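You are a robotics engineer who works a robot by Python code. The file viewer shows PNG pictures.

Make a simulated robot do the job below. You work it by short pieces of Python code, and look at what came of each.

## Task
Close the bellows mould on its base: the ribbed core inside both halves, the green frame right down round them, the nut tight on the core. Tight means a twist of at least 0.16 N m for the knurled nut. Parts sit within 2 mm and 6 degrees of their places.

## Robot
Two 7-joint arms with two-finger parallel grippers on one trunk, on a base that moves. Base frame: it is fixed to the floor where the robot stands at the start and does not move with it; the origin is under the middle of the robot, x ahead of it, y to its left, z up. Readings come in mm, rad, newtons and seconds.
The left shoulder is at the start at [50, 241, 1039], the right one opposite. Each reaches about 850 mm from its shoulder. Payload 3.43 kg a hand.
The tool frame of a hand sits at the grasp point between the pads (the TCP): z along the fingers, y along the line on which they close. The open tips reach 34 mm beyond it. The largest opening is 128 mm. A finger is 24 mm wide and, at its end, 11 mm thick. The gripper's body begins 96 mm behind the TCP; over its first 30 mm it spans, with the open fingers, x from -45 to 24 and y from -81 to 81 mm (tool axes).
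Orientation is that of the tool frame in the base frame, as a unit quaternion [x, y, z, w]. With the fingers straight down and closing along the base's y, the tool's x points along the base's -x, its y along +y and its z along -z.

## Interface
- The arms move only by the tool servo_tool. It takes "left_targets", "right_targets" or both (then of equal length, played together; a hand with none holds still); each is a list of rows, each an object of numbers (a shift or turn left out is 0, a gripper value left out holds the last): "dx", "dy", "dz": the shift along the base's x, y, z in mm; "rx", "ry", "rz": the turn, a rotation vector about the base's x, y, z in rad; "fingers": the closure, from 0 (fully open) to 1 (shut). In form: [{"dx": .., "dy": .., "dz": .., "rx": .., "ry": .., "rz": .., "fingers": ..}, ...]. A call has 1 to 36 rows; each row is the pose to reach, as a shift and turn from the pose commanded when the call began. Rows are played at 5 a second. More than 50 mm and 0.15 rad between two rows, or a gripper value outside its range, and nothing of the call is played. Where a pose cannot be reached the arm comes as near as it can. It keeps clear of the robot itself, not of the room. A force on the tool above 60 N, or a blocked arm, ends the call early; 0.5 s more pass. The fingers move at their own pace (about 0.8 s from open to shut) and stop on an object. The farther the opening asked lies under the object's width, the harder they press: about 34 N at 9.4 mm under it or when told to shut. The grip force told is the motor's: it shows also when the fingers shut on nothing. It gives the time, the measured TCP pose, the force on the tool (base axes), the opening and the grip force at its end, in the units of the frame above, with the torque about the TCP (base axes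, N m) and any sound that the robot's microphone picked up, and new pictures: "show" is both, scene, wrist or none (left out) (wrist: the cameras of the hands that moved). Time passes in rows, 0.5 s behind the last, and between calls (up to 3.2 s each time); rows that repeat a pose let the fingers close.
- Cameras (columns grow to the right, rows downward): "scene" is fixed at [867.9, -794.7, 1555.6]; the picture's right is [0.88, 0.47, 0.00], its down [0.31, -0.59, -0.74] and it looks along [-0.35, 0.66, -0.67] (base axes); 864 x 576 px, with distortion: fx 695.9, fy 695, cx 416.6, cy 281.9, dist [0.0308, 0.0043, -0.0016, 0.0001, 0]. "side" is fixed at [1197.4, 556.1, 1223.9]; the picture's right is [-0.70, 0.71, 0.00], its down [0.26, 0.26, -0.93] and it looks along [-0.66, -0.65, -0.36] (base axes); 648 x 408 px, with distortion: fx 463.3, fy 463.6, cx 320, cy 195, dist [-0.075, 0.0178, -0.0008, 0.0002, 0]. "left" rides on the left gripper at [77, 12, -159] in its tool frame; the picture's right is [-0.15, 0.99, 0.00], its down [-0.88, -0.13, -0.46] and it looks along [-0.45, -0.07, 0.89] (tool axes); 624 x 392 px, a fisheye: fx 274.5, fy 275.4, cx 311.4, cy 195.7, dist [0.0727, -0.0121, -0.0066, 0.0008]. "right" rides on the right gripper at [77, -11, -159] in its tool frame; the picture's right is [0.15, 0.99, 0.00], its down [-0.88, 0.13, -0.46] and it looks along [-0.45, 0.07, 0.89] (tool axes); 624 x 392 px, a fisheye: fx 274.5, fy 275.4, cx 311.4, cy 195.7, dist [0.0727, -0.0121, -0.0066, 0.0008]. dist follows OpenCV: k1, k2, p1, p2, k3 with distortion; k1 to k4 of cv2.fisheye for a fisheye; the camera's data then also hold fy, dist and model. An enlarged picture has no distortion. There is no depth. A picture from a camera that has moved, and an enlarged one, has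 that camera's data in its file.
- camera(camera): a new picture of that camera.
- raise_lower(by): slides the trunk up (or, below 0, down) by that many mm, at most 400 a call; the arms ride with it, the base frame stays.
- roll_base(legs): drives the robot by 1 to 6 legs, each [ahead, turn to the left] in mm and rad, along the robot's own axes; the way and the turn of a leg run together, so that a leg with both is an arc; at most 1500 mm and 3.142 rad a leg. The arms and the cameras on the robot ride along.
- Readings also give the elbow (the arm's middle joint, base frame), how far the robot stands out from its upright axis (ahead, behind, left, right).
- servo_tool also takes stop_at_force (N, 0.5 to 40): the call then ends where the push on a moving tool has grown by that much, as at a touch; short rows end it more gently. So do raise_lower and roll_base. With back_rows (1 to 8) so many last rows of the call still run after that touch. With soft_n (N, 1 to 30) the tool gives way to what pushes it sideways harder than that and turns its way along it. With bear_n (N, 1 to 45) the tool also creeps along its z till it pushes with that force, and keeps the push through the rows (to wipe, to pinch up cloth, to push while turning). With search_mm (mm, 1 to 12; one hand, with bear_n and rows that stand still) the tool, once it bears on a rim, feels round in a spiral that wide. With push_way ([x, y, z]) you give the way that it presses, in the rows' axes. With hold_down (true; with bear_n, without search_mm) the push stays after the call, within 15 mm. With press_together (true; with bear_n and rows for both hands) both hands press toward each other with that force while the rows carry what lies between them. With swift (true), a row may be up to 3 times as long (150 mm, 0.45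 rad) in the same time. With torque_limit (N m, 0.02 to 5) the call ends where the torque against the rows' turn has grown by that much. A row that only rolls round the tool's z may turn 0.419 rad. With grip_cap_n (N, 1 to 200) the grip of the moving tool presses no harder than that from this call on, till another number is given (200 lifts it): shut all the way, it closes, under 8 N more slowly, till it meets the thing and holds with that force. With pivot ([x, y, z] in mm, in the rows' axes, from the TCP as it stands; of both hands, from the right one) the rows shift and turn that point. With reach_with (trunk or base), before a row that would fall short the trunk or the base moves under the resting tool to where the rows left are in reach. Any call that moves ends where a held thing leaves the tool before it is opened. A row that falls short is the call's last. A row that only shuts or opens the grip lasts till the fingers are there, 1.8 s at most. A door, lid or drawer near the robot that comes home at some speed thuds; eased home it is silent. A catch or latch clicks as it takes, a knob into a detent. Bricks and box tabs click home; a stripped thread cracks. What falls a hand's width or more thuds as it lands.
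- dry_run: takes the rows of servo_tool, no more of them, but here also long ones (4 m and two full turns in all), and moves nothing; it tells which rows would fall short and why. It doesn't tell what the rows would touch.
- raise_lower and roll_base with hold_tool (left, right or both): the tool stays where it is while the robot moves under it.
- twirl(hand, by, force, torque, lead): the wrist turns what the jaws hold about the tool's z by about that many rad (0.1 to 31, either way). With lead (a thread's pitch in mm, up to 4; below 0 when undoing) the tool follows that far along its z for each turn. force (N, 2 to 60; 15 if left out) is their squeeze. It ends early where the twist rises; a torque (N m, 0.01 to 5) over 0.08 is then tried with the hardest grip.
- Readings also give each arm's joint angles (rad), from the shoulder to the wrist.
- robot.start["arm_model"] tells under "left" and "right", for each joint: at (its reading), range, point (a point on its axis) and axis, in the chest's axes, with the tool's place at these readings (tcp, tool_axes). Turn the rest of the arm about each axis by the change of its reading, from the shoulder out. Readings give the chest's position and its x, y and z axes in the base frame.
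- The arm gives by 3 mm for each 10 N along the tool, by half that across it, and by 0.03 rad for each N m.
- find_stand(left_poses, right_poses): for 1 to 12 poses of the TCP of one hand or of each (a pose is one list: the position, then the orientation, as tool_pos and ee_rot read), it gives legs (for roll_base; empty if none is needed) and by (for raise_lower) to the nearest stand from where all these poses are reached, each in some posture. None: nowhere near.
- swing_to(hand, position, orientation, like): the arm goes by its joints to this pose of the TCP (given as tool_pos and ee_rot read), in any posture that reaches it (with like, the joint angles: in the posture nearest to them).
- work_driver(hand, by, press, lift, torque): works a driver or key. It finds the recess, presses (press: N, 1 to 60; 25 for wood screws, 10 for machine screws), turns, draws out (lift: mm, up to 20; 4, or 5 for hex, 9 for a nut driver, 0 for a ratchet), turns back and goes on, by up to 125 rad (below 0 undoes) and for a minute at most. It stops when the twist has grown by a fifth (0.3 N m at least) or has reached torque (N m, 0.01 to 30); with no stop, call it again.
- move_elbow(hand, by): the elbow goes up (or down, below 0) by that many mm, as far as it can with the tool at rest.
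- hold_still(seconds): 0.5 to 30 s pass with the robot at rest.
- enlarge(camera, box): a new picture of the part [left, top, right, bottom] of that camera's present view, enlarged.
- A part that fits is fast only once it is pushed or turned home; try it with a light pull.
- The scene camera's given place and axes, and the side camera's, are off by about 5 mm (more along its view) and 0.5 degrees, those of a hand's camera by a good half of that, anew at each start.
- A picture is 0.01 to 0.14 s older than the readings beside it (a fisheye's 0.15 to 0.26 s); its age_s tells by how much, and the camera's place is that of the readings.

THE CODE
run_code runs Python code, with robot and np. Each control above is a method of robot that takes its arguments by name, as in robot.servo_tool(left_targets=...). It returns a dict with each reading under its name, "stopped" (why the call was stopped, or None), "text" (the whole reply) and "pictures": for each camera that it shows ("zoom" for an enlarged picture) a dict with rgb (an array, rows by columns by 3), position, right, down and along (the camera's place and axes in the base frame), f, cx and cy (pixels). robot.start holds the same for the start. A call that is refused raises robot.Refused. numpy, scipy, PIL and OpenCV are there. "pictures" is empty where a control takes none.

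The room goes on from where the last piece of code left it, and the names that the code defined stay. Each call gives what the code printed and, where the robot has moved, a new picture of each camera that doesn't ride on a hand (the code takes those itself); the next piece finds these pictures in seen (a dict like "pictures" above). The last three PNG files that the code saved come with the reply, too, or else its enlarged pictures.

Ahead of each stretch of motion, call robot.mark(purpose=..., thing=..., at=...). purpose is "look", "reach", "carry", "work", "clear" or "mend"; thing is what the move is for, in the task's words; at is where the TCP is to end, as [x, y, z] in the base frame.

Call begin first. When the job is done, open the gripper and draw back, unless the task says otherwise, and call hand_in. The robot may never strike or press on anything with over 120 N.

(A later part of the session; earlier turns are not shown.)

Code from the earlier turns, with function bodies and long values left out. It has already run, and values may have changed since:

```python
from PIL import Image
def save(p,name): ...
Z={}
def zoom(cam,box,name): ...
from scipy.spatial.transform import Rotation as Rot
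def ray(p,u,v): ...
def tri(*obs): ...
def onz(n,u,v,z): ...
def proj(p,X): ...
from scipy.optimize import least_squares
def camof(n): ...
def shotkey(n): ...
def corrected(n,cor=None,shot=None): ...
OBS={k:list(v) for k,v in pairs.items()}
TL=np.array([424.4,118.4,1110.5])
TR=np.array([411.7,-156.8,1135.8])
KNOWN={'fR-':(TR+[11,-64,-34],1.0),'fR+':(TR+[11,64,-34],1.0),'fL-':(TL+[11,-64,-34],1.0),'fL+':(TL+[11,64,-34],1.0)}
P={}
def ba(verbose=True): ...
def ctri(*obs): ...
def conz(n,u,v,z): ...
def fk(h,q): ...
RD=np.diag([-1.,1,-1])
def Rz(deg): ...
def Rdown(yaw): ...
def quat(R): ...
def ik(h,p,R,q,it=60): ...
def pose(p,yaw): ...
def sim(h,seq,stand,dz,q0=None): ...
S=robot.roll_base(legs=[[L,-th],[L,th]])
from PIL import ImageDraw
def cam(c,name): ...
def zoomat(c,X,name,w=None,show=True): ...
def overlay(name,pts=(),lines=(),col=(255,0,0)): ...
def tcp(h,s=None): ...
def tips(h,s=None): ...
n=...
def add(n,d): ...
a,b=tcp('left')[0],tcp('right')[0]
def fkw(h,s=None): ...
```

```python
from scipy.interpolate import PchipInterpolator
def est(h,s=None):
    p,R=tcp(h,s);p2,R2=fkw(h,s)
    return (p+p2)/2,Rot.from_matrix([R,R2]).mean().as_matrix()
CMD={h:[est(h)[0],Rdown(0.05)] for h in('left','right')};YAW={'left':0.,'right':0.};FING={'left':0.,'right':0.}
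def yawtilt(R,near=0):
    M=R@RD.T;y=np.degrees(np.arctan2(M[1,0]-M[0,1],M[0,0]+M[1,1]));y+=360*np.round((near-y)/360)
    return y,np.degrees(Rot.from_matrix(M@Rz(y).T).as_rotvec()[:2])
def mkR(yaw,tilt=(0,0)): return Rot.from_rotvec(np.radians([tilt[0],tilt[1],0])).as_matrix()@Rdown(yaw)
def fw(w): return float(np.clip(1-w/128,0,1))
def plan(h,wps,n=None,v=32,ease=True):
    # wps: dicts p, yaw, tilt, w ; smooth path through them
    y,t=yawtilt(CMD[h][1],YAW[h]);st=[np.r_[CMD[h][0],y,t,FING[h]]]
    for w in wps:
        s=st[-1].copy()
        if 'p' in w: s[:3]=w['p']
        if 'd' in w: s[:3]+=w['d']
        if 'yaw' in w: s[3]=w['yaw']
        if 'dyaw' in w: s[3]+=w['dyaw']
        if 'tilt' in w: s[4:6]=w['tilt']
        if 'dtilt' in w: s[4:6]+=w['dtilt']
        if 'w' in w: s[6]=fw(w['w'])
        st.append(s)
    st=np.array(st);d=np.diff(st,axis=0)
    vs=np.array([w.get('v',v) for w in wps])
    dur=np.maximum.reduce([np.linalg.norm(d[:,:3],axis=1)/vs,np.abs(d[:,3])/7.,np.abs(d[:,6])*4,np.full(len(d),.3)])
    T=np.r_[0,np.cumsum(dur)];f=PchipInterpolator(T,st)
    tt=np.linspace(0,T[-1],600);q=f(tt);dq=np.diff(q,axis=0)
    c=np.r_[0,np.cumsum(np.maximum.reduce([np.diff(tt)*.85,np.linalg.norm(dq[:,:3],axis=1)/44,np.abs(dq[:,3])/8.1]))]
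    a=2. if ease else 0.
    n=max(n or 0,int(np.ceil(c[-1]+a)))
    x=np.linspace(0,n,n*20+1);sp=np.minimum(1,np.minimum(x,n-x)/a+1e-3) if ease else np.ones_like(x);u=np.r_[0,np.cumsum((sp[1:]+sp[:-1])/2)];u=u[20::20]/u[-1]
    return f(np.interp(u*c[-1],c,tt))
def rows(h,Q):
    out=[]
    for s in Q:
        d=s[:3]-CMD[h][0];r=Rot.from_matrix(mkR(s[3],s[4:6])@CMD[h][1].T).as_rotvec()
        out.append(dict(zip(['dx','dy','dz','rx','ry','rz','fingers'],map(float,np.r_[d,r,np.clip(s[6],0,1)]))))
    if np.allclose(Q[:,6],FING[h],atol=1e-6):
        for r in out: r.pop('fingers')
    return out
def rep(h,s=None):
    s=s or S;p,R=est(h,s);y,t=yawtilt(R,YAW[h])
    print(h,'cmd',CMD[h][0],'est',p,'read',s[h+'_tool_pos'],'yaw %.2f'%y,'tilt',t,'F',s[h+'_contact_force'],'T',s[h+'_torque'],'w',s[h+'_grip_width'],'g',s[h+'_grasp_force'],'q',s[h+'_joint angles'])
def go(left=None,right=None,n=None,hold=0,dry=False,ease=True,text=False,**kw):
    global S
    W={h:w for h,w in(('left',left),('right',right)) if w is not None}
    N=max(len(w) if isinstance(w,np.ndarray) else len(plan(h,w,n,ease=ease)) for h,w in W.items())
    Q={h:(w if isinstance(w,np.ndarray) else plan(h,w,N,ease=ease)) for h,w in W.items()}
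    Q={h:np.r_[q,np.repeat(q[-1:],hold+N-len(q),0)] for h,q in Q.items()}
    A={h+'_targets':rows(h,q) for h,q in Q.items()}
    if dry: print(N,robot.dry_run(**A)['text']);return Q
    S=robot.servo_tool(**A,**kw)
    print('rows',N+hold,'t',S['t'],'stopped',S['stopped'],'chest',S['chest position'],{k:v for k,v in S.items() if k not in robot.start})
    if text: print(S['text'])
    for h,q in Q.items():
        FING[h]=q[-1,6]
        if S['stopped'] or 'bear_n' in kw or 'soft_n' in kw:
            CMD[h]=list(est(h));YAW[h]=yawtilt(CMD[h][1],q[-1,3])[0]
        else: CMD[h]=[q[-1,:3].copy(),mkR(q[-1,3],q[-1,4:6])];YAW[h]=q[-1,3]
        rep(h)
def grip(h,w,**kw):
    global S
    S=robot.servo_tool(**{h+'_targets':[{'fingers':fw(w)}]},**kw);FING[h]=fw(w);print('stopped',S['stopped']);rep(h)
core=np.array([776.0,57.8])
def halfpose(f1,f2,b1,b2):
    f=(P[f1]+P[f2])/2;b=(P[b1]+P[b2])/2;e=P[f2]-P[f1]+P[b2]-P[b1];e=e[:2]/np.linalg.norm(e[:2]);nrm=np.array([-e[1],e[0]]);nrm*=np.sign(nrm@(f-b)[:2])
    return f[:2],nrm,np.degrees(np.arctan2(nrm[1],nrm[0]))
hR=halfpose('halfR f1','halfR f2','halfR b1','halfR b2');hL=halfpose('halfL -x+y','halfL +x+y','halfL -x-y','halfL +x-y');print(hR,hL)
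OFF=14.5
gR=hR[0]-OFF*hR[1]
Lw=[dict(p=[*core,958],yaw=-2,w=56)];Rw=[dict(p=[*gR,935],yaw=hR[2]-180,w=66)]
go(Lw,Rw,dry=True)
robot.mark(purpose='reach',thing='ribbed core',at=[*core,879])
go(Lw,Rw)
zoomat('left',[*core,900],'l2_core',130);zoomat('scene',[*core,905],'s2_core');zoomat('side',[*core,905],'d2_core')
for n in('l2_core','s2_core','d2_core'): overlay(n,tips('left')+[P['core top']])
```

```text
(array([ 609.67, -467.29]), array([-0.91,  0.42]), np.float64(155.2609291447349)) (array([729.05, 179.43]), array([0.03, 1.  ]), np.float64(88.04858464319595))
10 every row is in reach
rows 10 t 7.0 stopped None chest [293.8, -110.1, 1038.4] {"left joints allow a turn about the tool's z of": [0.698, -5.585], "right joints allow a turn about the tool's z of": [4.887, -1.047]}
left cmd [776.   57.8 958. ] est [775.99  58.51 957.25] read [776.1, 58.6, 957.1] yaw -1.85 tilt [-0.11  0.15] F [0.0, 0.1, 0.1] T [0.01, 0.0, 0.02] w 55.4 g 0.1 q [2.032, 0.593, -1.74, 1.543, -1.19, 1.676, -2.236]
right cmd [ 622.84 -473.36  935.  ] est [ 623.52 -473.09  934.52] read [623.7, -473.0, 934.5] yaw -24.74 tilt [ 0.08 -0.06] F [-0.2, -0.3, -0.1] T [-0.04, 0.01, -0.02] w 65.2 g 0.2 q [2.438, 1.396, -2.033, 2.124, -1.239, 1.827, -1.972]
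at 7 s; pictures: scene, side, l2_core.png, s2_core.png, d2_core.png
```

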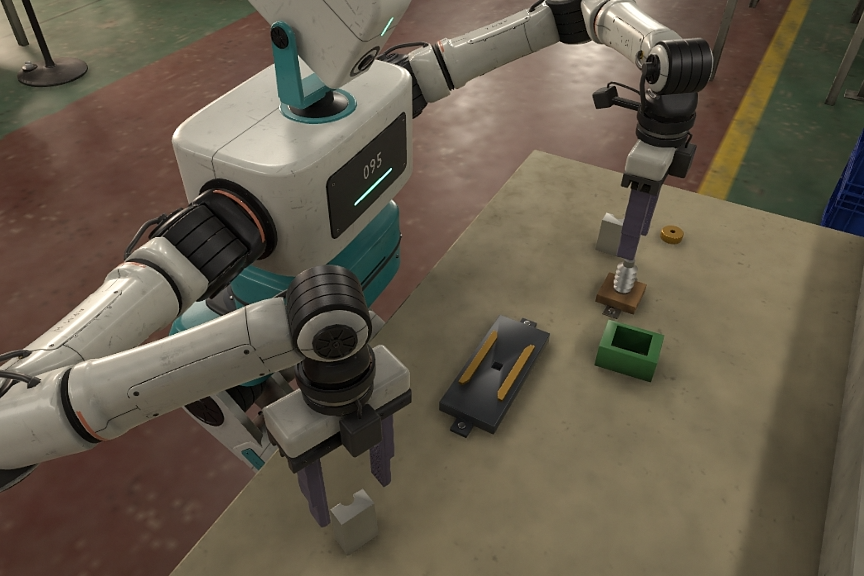

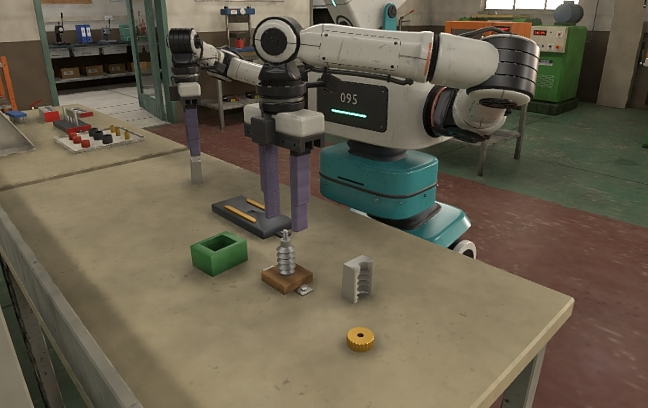

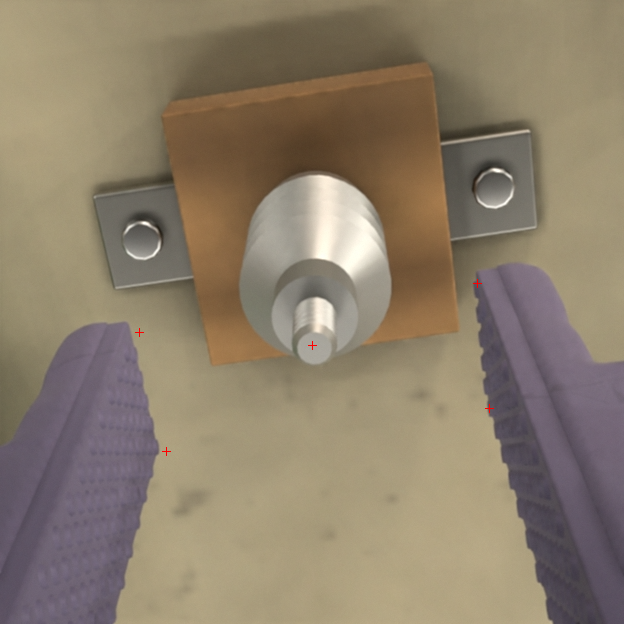

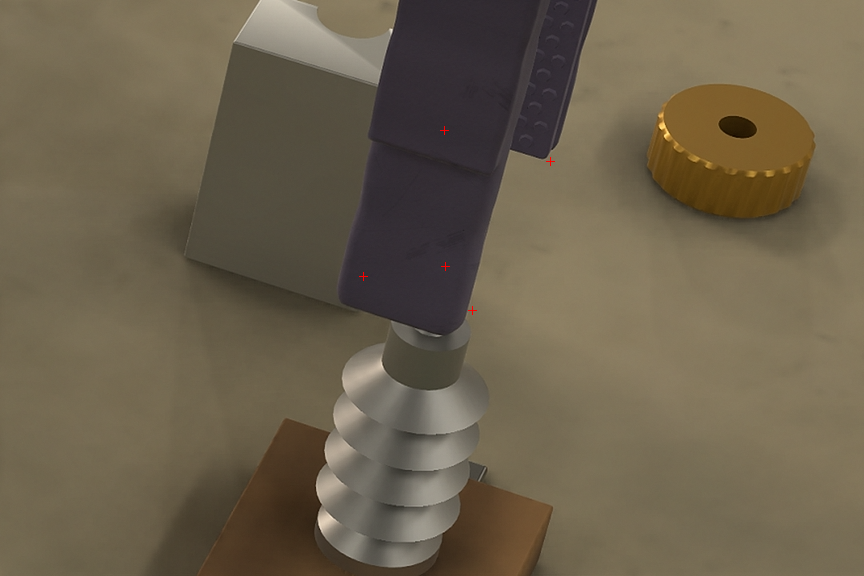

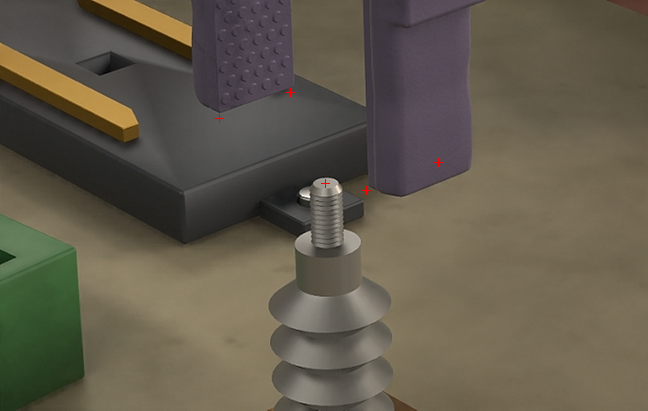

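```python
go([dict(p=[776.2,57.8,879],v=22)])
grip('left',18)
```

```text
rows 6 t 8.6 stopped None chest [293.3, -108.9, 1039.6] {"left joints allow a turn about the tool's z of": [0.698, -5.411]}
left cmd [776.2  57.8 879. ] est [776.09  59.19 878.27] read [776.3, 58.6, 878.9] yaw -1.84 tilt [-0.12  0.14] F [-0.7, 0.5, 0.1] T [-0.01, -0.02, -0.01] w 55.4 g 0.0 q [1.916, 0.625, -1.813, 1.641, -1.292, 1.518, -2.199]
stopped None
left cmd [776.2  57.8 879. ] est [775.73  59.24 879.14] read [774.9, 58.3, 879.3] yaw -1.80 tilt [-0.1   0.09] F [0.4, -0.7, 1.0] T [0.04, 0.0, 0.03] w 29.3 g 34.1 q [1.918, 0.625, -1.812, 1.639, -1.292, 1.52, -2.199]
at 10 s; pictures: scene, side
```

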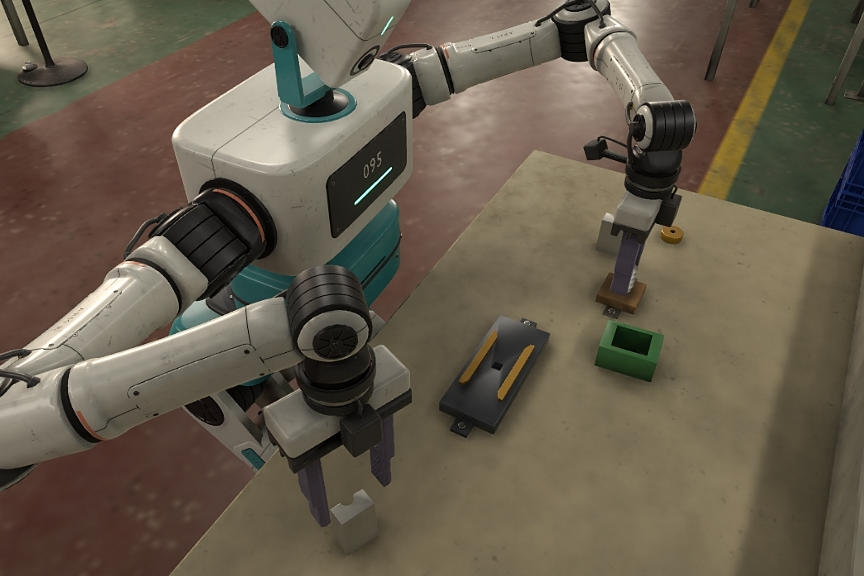

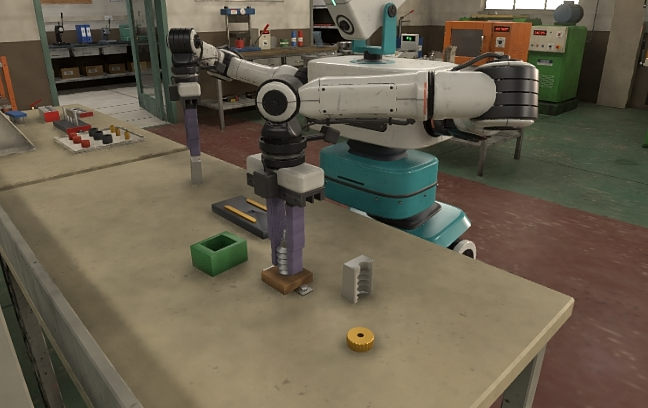

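```python
SO=P['socket'].copy()
robot.mark(purpose='carry',thing='ribbed core',at=[SO[0],SO[1],881])
Lw=[dict(p=[776.2,57.8,901],v=10),dict(p=[762,25,925],v=25),dict(p=[680,-152,922]),dict(p=[SO[0],SO[1],903],v=18)]
go(Lw)
zoomat('scene',SO+[0,0,25],'s3',100);zoomat('side',SO+[0,0,25],'d3',90);zoomat('left',SO+[0,0,30],'l3',100)
```

```text
rows 13 t 12.5 stopped None chest [293.4, -109.0, 1039.4] {"left joints allow a turn about the tool's z of": [1.396, -4.363]}
left cmd [ 667.79 -177.98  903.  ] est [ 668.3  -178.03  903.04] read [668.7, -178.9, 903.0] yaw -1.83 tilt [-0.1   0.13] F [0.7, -0.7, -2.4] T [-0.01, -0.02, -0.01] w 29.3 g 33.9 q [1.99, 0.026, -1.7, 1.573, -1.147, 1.461, -1.677]
at 13 s; pictures: scene, side, s3.png, d3.png, l3.png
```

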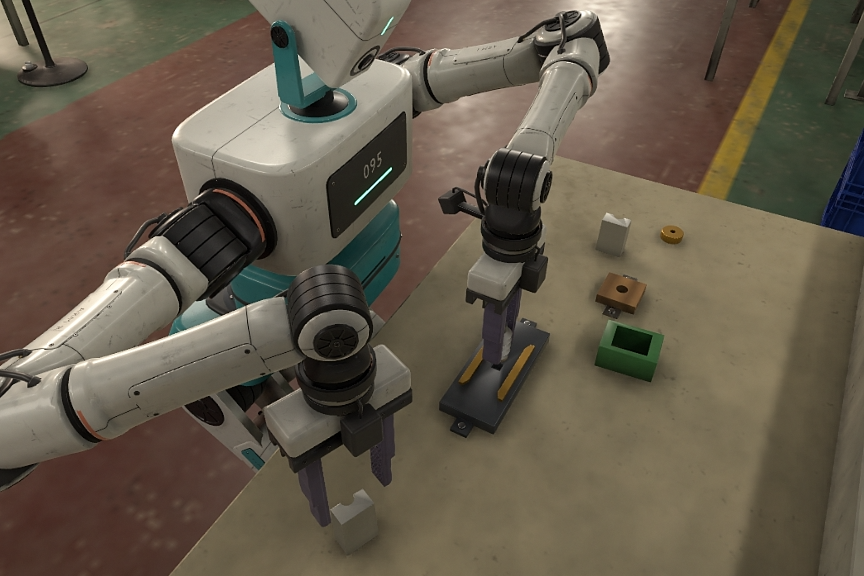

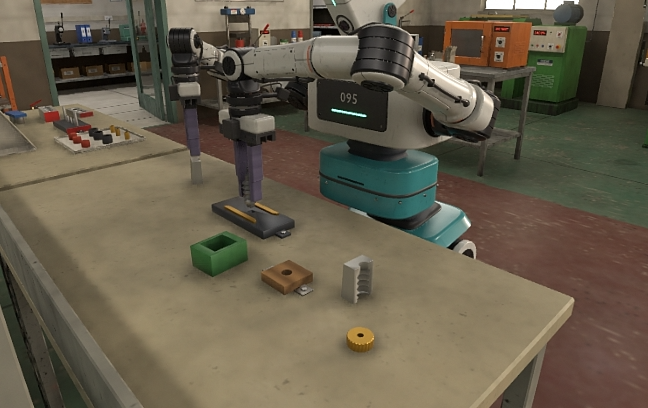

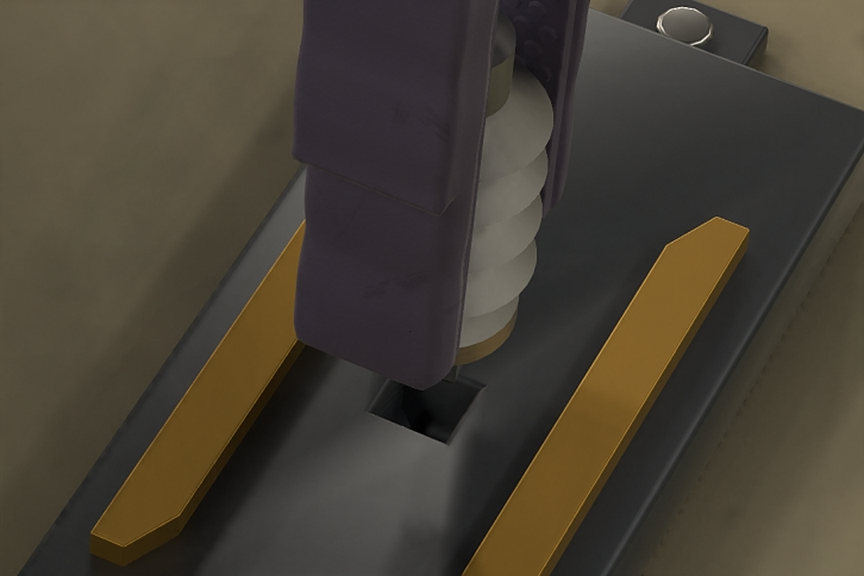

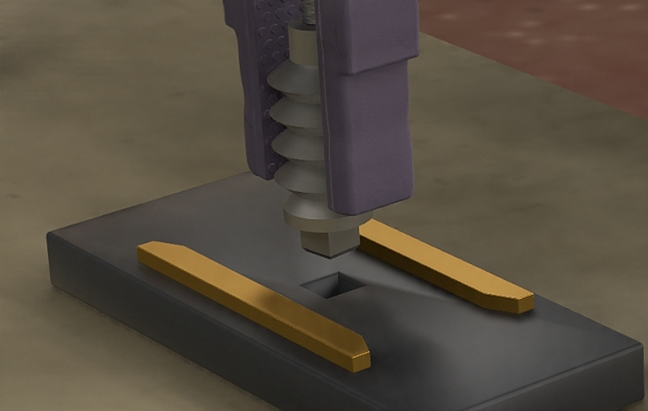

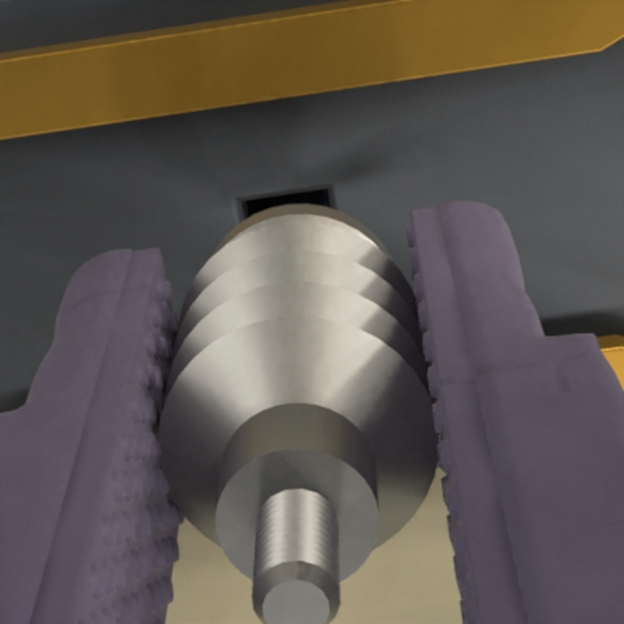

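```python
def bright(name,g=0.6):
    a=Z[name]['rgb'].astype(float)/255;a=(a/np.percentile(a,99.5)).clip(0,1)**g;Image.fromarray((a*255).astype('uint8')).save(name+'.png')
zoomat('side',SO+[0,0,12],'d3b',32);zoomat('scene',SO+[0,0,12],'s3b',45);zoomat('right',SO+[0,0,15],'r3b',40)
for n in('d3b','s3b','r3b'): bright(n)
```

```text
at 13 s; pictures: d3b.png, s3b.png, r3b.png
```

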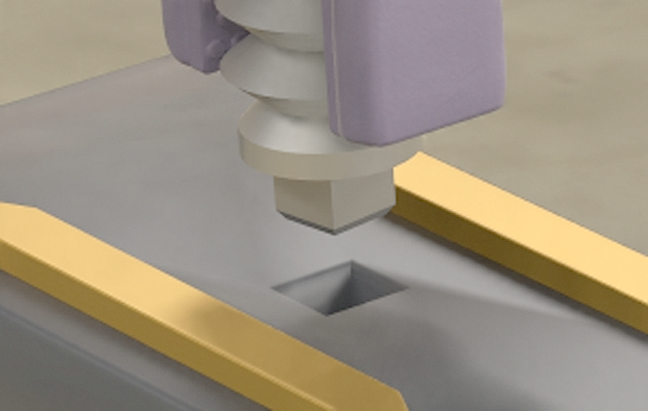

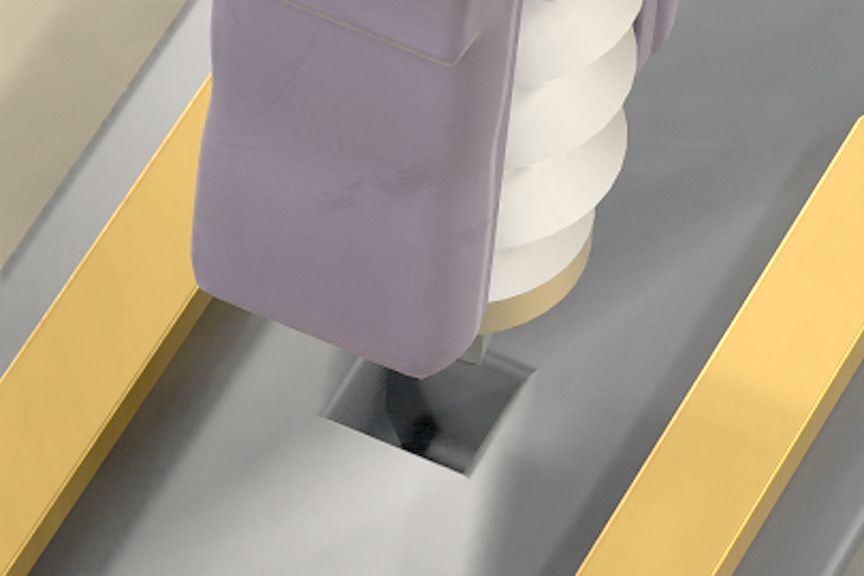

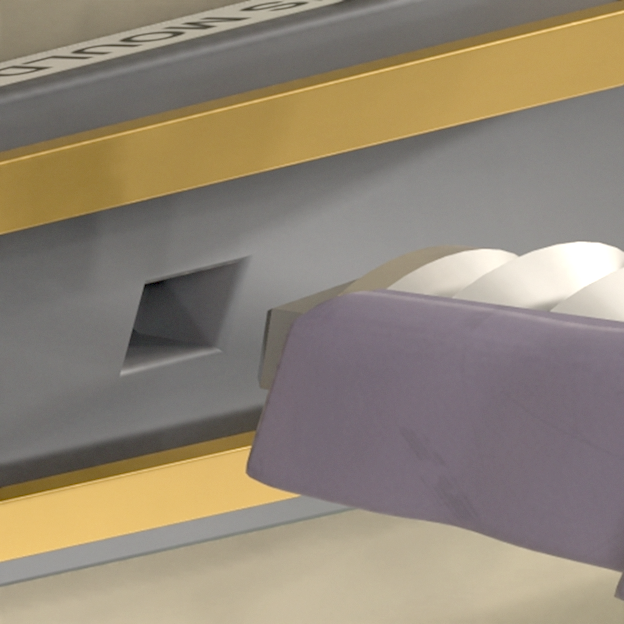

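```python
BY=np.degrees(np.arctan2(*( (P['base -x+y']+P['base +x+y']-P['base -x-y']-P['base +x-y'])[[1,0]])))-90;print('base yaw',BY)
RB=Rz(BY)
def B(x,y,z=0): return SO+RB@np.array([x,y,z],float)
def toB(X): return RB.T@(np.array(X)-SO)
sock={'d3b':{(1,-1):(270,287),(1,1):(327,316),(-1,1):(410,288),(-1,-1):(352,259)},'s3b':{(-1,-1):(318,416),(1,-1):(470,477),(1,1):(539,370)},'r3b':{(-1,-1):(144,282),(-1,1):(251,255),(1,1):(220,351),(1,-1):(120,376)}}
ten={'d3b':{(1,-1):(276,211),(1,1):(333,231),(-1,1):(396,204)},'s3b':{(1,-1):(483,363)},'r3b':{(-1,-1):(272,309),(1,-1):(263,385)}}
off={}
for n,d in sock.items():
    e=np.array([np.array(uv)-proj(corrected(n),B(7.1*a,7.1*b))[0] for (a,b),uv in d.items()]);off[n]=e.mean(0);print(n,e.ravel())
def res(x):
    return np.concatenate([proj(corrected(n),B(*(x[:3]+Rz(x[3])@[a*x[4]/2,b*x[4]/2,0])))[0]+off[n]-uv for n,d in ten.items() for (a,b),uv in d.items()])
s=least_squares(res,[0,0,12,0,12]);print(s.x,s.fun)
```

```text
base yaw -1.9226421978939499
d3b [-1.34 -2.16 -1.92 -1.88 -0.33 -2.51 -0.48 -3.33]
s3b [-3.43 -2.05  1.76 -0.6   3.91 -2.08]
r3b [ 6.09  0.3   8.44 -2.12  5.02 -1.15  6.92  0.46]
[ 0.82  2.24 13.61 -0.31 11.58] [  5.83  -5.71  -4.23  -2.72  -0.13   2.59   8.55 -19.74  -4.95  -4.85 -20.34  -0.68]
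at 13 s; pictures: none, as the robot has not moved
```

```python
def circ(c,r,R=np.eye(3),n=60): return [np.array(c)+R@[r*np.cos(t),r*np.sin(t),0] for t in np.linspace(0,2*np.pi,n)]
def rect(c,a,b,yaw): return [np.array(c)+Rz(yaw)@[i*a/2,j*b/2,0] for i,j in[(1,1),(1,-1),(-1,-1),(-1,1),(1,1)]]
def res(x):
    return np.concatenate([proj(corrected(n),B(*(np.array([x[0],-x[0]*.7,x[1]])+Rz(x[2])@[a*x[3]/2,b*x[3]/2,0])))[0]+off[n]-uv for n,d in ten.items() if n=='d3b' for (a,b),uv in d.items()])
s=least_squares(res,[0,12,0,12]);print(s.x,s.fun)
def overlay(name,pts=(),lines=(),col=(255,0,0),g=None,o=(0,0)):
    a=Z[name]['rgb']
    if g: a=a.astype(float)/255;a=((a/np.percentile(a,99.5)).clip(0,1)**g*255).astype('uint8')
    im=Image.fromarray(a).copy();d=ImageDraw.Draw(im);p=corrected(name)
    for X in pts:
        u,v=proj(p,X)[0]+o;d.line([u-4,v,u+4,v],fill=col);d.line([u,v-4,u,v+4],fill=col)
    for L in lines: d.line([tuple(x+o) for x in proj(p,np.array(L))],fill=col)
    im.save(name+'.png')
Ls=[rect(B(0,0,11.5),12,12,BY),rect(B(0,0,0),14.2,14.2,BY),circ(B(0,0,22),13),circ(B(0,0,25.5),13),circ(B(0,0,82),8),circ(B(0,0,98),3),circ(B(0,0,65.3),15)]
for n in('s3b','r3b','l3'): overlay(n,lines=Ls,g=.6,o=off.get(n,(0,0)))
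```

```text
[-0.1  12.42  7.75 12.06] [-0.45 -0.8   0.69 -0.27 -0.24  1.08]
at 13 s; pictures: s3b.png, r3b.png, l3.png
```

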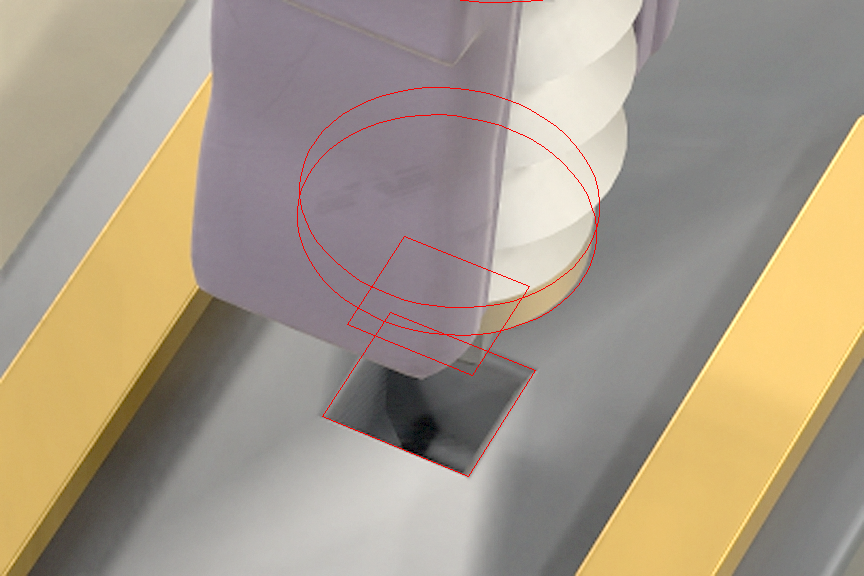

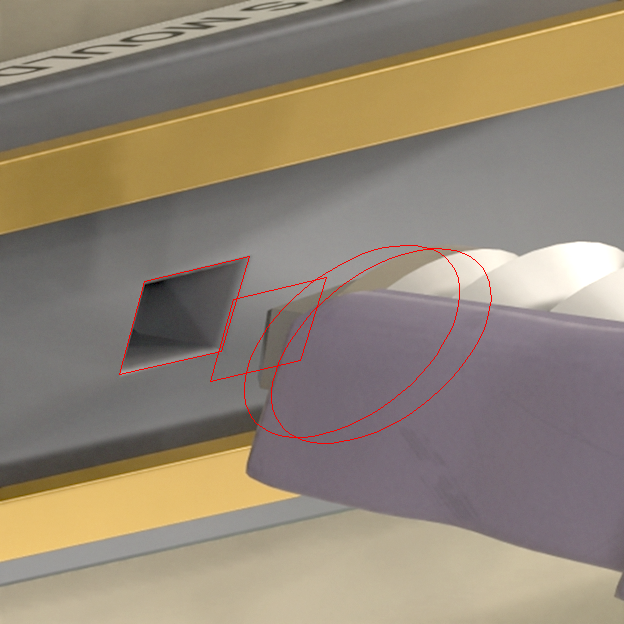

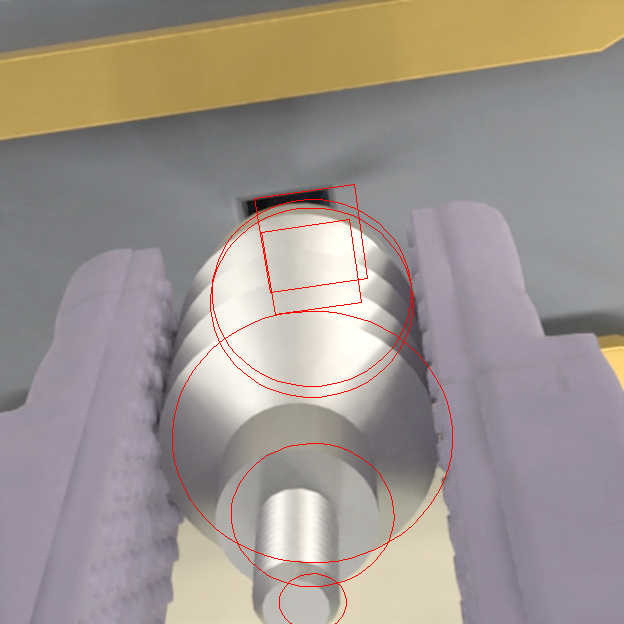

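```python
def still(t=0.5,h=None):
    global S
    S=robot.hold_still(seconds=t)
    if h: rep(h)
still(.5,'left')
zoomat('side',SO+[0,0,12],'d3c',22);zoomat('scene',SO+[0,0,12],'s3c',36);zoomat('right',SO+[0,0,10],'r3c',26);zoomat('left',SO+[0,0,30],'l3c',100,show=False)
for n in('d3c','s3c','r3c'): bright(n)
```

```text
left cmd [ 667.79 -177.98  903.  ] est [ 668.48 -177.57  903.16] read [668.8, -178.6, 903.1] yaw -1.81 tilt [-0.12  0.13] F [0.3, -0.3, -2.1] T [0.02, 0.01, 0.0] w 29.3 g 34.2 q [1.99, 0.028, -1.7, 1.574, -1.147, 1.461, -1.677]
at 13 s; pictures: scene, side, d3c.png, s3c.png, r3c.png
```

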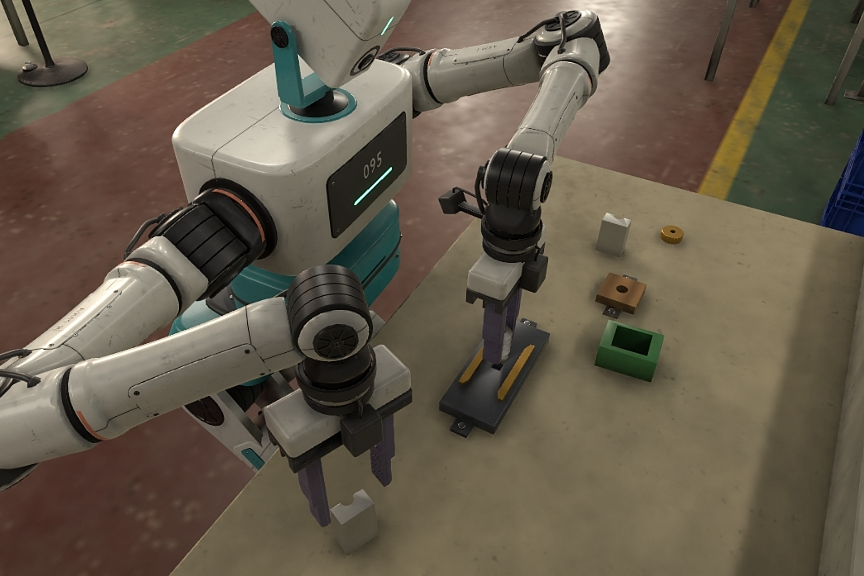

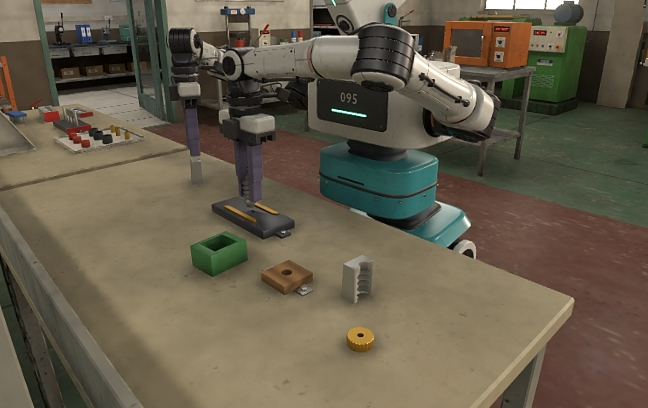

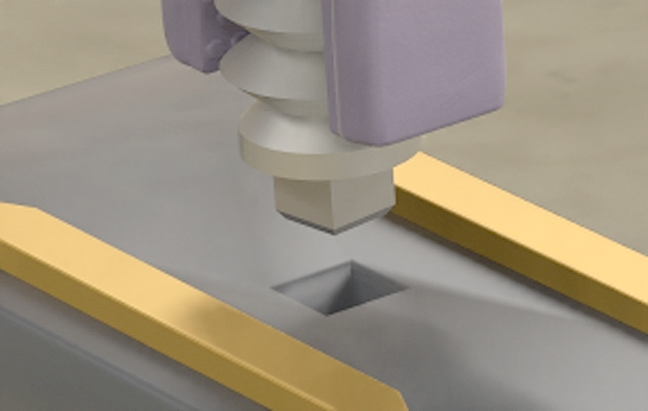

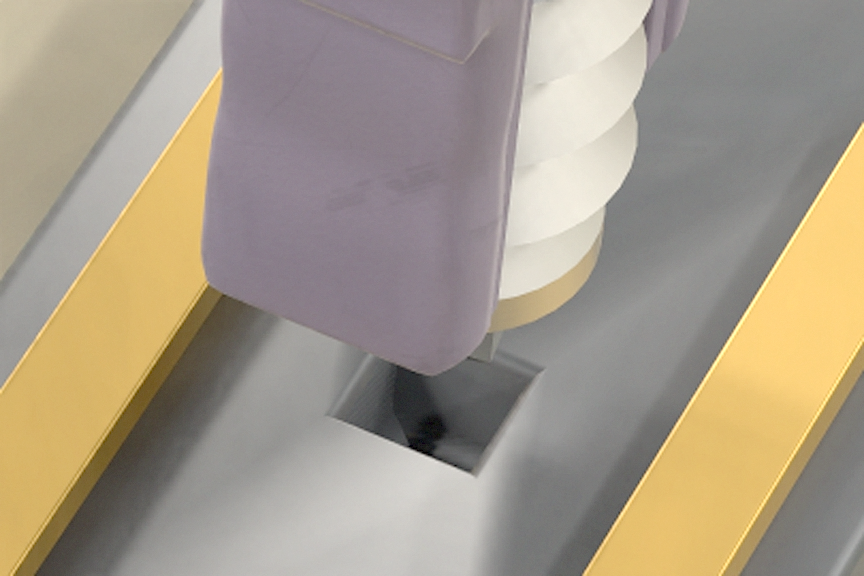

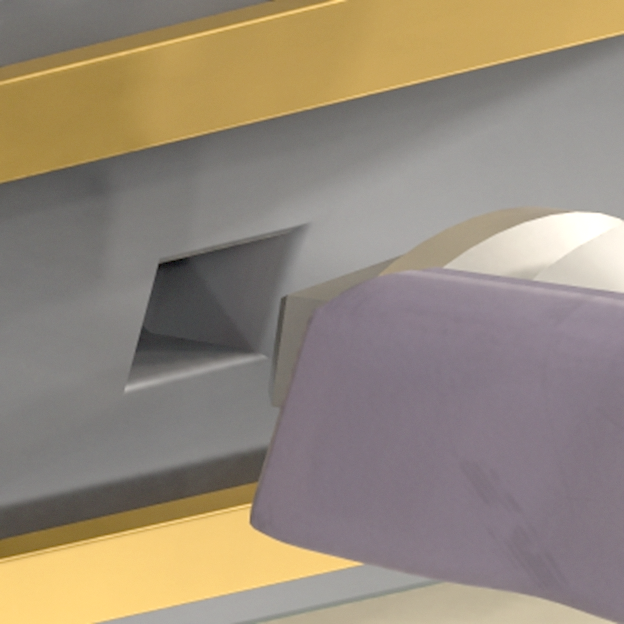

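```python
sock={'d3c':sock['d3b'],'s3c':{(-1,-1):(327,415),(1,-1):(477,477),(1,1):(546,370)},'r3c':{(-1,-1):(158,262),(-1,1):(313,222),(1,1):(268,358),(1,-1):(124,393)}}
ten={'d3c':{(1,-1):(276,211),(1,1):(333,231),(-1,1):(396,205)},'s3c':{(1,-1):(491,362)},'r3c':{(-1,-1):(287,295),(1,-1):(275,405)}}
off={}
for n,d in sock.items():
    e=np.array([np.array(uv)-proj(corrected(n),B(7.15*a,7.15*b))[0] for (a,b),uv in d.items()]);off[n]=e.mean(0);print(n,e.ravel())
def res(x):
    return np.concatenate([proj(corrected(n),B(*(x[:3]+Rz(x[3])@[a*x[4]/2,b*x[4]/2,0])))[0]+off[n]-uv for n,d in ten.items() for (a,b),uv in d.items()])
s=least_squares(res,[0,0,12,0,12]);print(s.x,s.fun);TEN=s.x
```

```text
d3c [-0.85 -2.16 -1.83 -2.08 -0.82 -2.52 -0.56 -3.14]
s3c [-1.37 -2.61  0.77 -0.59  2.46 -1.32]
r3c [ 6.39  1.01 13.17 -4.16  7.21 -2.72  7.49 -0.86]
[-0.16  0.18 12.43  7.98 11.88] [ 1.23 -0.69  1.78 -0.57 -0.31  0.08  0.65 -0.56  1.13  0.64 -2.43  0.37]
at 13 s; pictures: none, as the robot has not moved
```

```python
go([dict(d=[0.15,-0.18,-8],dyaw=-8,v=4),dict(d=[0,0,-16],v=3.5)],stop_at_force=8,hold=1)
zoomat('side',SO+[0,0,25],'d4',70);bright('d4')
```

```text
rows 9 t 15.0 stopped None chest [293.3, -111.1, 1037.8] {"left joints allow a turn about the tool's z of": [1.222, -4.363]}
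left cmd [ 667.94 -178.16  879.  ] est [ 668.6  -177.98  881.09] read [669.2, -176.7, 881.8] yaw -9.89 tilt [-0.12  0.13] F [0.8, 0.9, 2.2] T [0.03, 0.01, 0.0] w 29.3 g 34.0 q [1.958, 0.024, -1.728, 1.593, -1.18, 1.424, -1.805]
at 15 s; pictures: scene, side, d4.png
```

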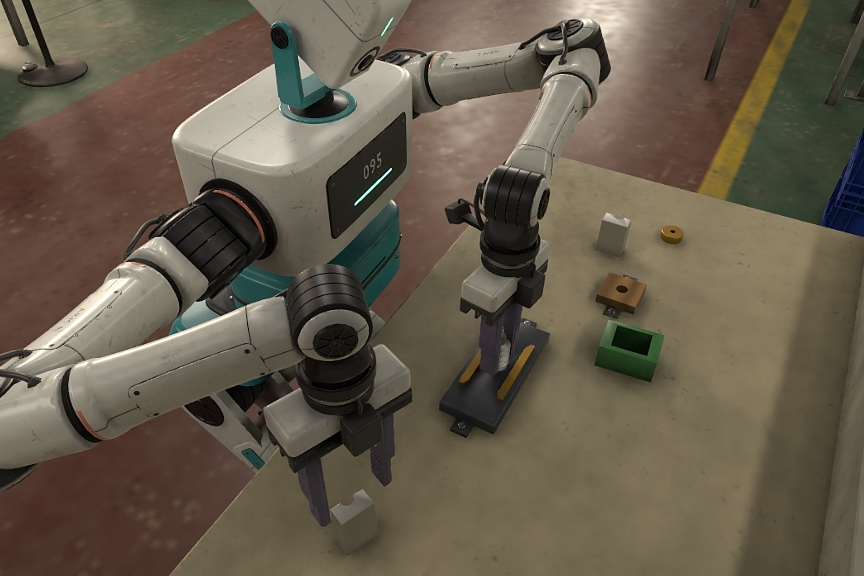

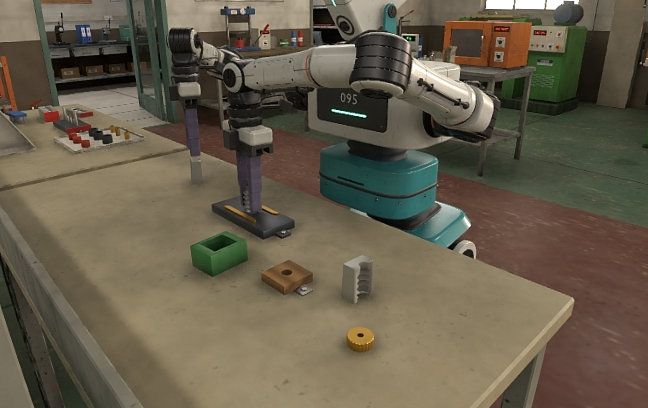

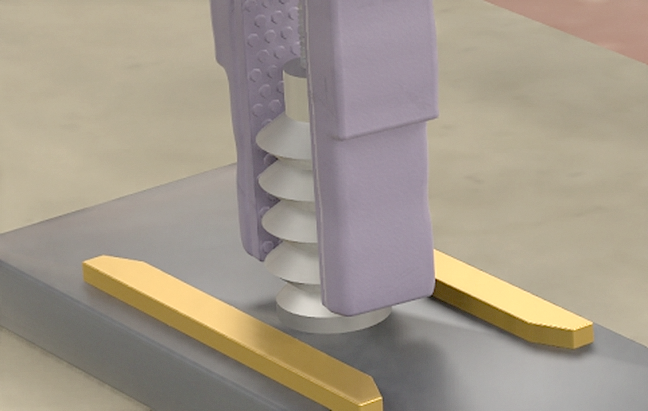

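```python
zoomat('right',[*gR,875],'r4',130);zoomat('scene',[*gR,885],'s4',160)
hp=[P[k] for k in('halfR f1','halfR f2','halfR b1','halfR b2')]
for n in('r4','s4'): overlay(n,tips('right')+hp,g=.7)
rep('right')
seq=[('up',[668,-177,960],-10),('hL+',[728,165,930],88),('hL',[728,165,872],88),('hLp+',[670,-105,900],268),('hLp',[668,-162,890],268),('up',[668,-162,980],268)]
sim('left',seq,(293.5,-110.5,0),0,S['left_joint angles'])
```

```text
right cmd [ 622.84 -473.36  935.  ] est [ 623.55 -473.32  934.66] read [624.1, -472.6, 935.0] yaw -24.76 tilt [ 0.15 -0.16] F [-0.6, -0.8, 0.2] T [0.01, 0.0, 0.04] w 65.2 g 0.1 q [2.438, 1.395, -2.033, 2.122, -1.237, 1.827, -1.972]
   left up [ 2.07  0.03 -1.62  1.5  -1.07  1.57 -1.86] 0.0 0.0 [ 616.99  119.21 1185.86]
   left hL+ [ 2.24  0.93 -2.03  1.82 -1.17  1.58 -0.8 ] 0.0 0.0 [ 505.99  367.7  1156.8 ]
   left hL [ 2.15  0.95 -2.08  1.88 -1.27  1.45 -0.78] 0.0 0.0 [ 512.02  372.19 1137.64]
   left hLp+ [ 2.45  0.07 -2.21  1.78 -0.68  1.06  2.7 ] 0.0 0.0 [ 551.27  136.7  1269.85]
   left hLp [ 2.39 -0.09 -2.16  1.64 -0.65  1.07  2.74] 0.0 0.0 [ 560.64   86.62 1256.74]
   left up [ 2.49 -0.04 -2.07  1.51 -0.56  1.3   2.68] 0.0 0.0 [ 537.54  101.32 1279.81]
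at 15 s; pictures: r4.png, s4.png
```

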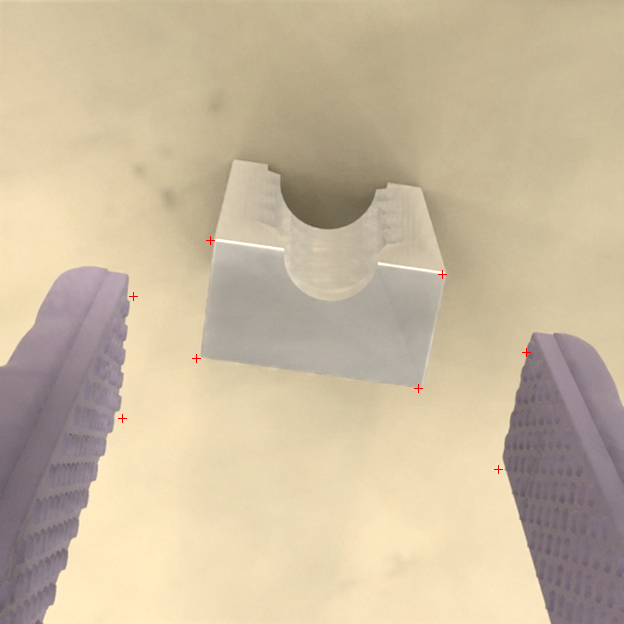

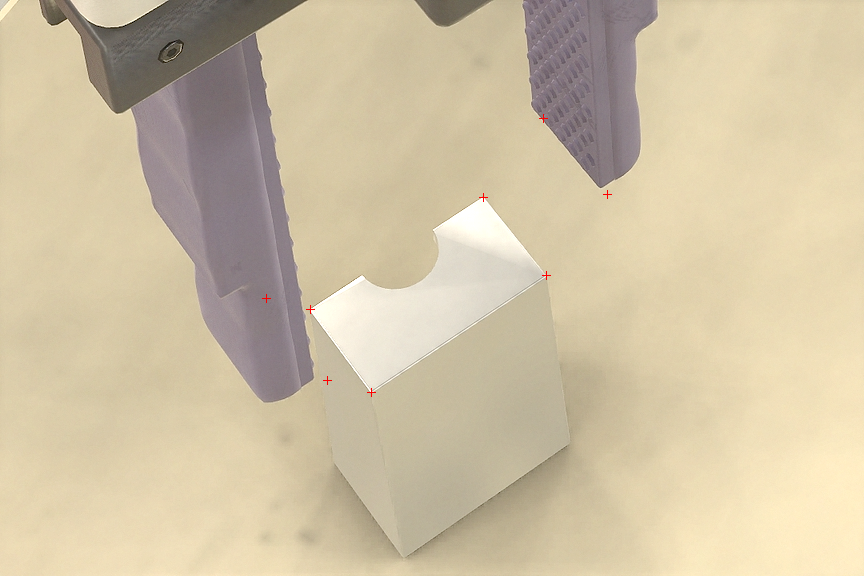

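```python
gL=hL[0]-OFF*hL[1]
robot.mark(purpose='clear',thing='ribbed core',at=[668,-178,958])
grip('left',56)
robot.mark(purpose='reach',thing='mould halves',at=[*gL,932])
gR2=gR-1.5*hR[1]-0.4*np.array([.42,.91])
Lw=[dict(p=[668,-178,952],w=66,v=25),dict(p=[678,-125,968],yaw=4),dict(p=[720,120,958],yaw=78),dict(p=[*gL,932],yaw=hL[2],v=25)]
Rw=[dict(p=[*gR2,871])]
go(Lw,Rw)
grip('right',30)
zoomat('left',[*gL,875],'l5',130);zoomat('side',[*gL,885],'d5',120);zoomat('scene',SO+[0,0,35],'s5',110)
hp=[P[k] for k in P if k.startswith('halfL')]
for n in('l5','d5'): overlay(n,tips('left')+hp,g=.7)
overlay('s5',[B(0,0,76)],g=.7)
```

```text
stopped None
left cmd [ 667.94 -178.16  879.  ] est [ 668.64 -177.83  881.16] read [669.3, -176.7, 881.9] yaw -9.89 tilt [-0.07  0.25] F [-0.2, 0.4, 0.0] T [0.01, -0.02, 0.01] w 56.1 g 0.1 q [1.958, 0.024, -1.728, 1.592, -1.178, 1.426, -1.806]
rows 18 t 20.3 stopped None chest [293.6, -111.3, 1037.4] {"left joints allow a turn about the tool's z of": [2.269, -3.84], "right joints allow a turn about the tool's z of": [4.887, -0.873]}
left cmd [728.56 164.94 932.  ] est [728.64 164.49 931.17] read [728.9, 164.6, 931.2] yaw 88.29 tilt [-0.05  0.1 ] F [-0.2, 0.4, 0.2] T [-0.02, 0.02, -0.03] w 65.2 g 0.1 q [2.25, 0.923, -2.033, 1.812, -1.166, 1.58, -0.805]
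right cmd [ 624.04 -474.35  871.  ] est [ 623.77 -474.67  870.96] read [624.0, -474.4, 871.3] yaw -24.70 tilt [ 0.15 -0.09] F [0.7, 0.9, 0.6] T [0.02, 0.01, -0.02] w 65.2 g 0.0 q [2.309, 1.459, -2.093, 2.196, -1.382, 1.695, -1.983]
stopped None
right cmd [ 624.04 -474.35  871.  ] est [ 623.87 -474.53  871.08] read [624.1, -474.4, 871.3] yaw -24.65 tilt [ 0.11 -0.09] F [0.3, 0.1, 0.2] T [-0.05, 0.01, -0.01] w 42.0 g 33.6 q [2.309, 1.457, -2.093, 2.196, -1.382, 1.695, -1.983]
at 21 s; pictures: scene, side, l5.png, d5.png, s5.png
```

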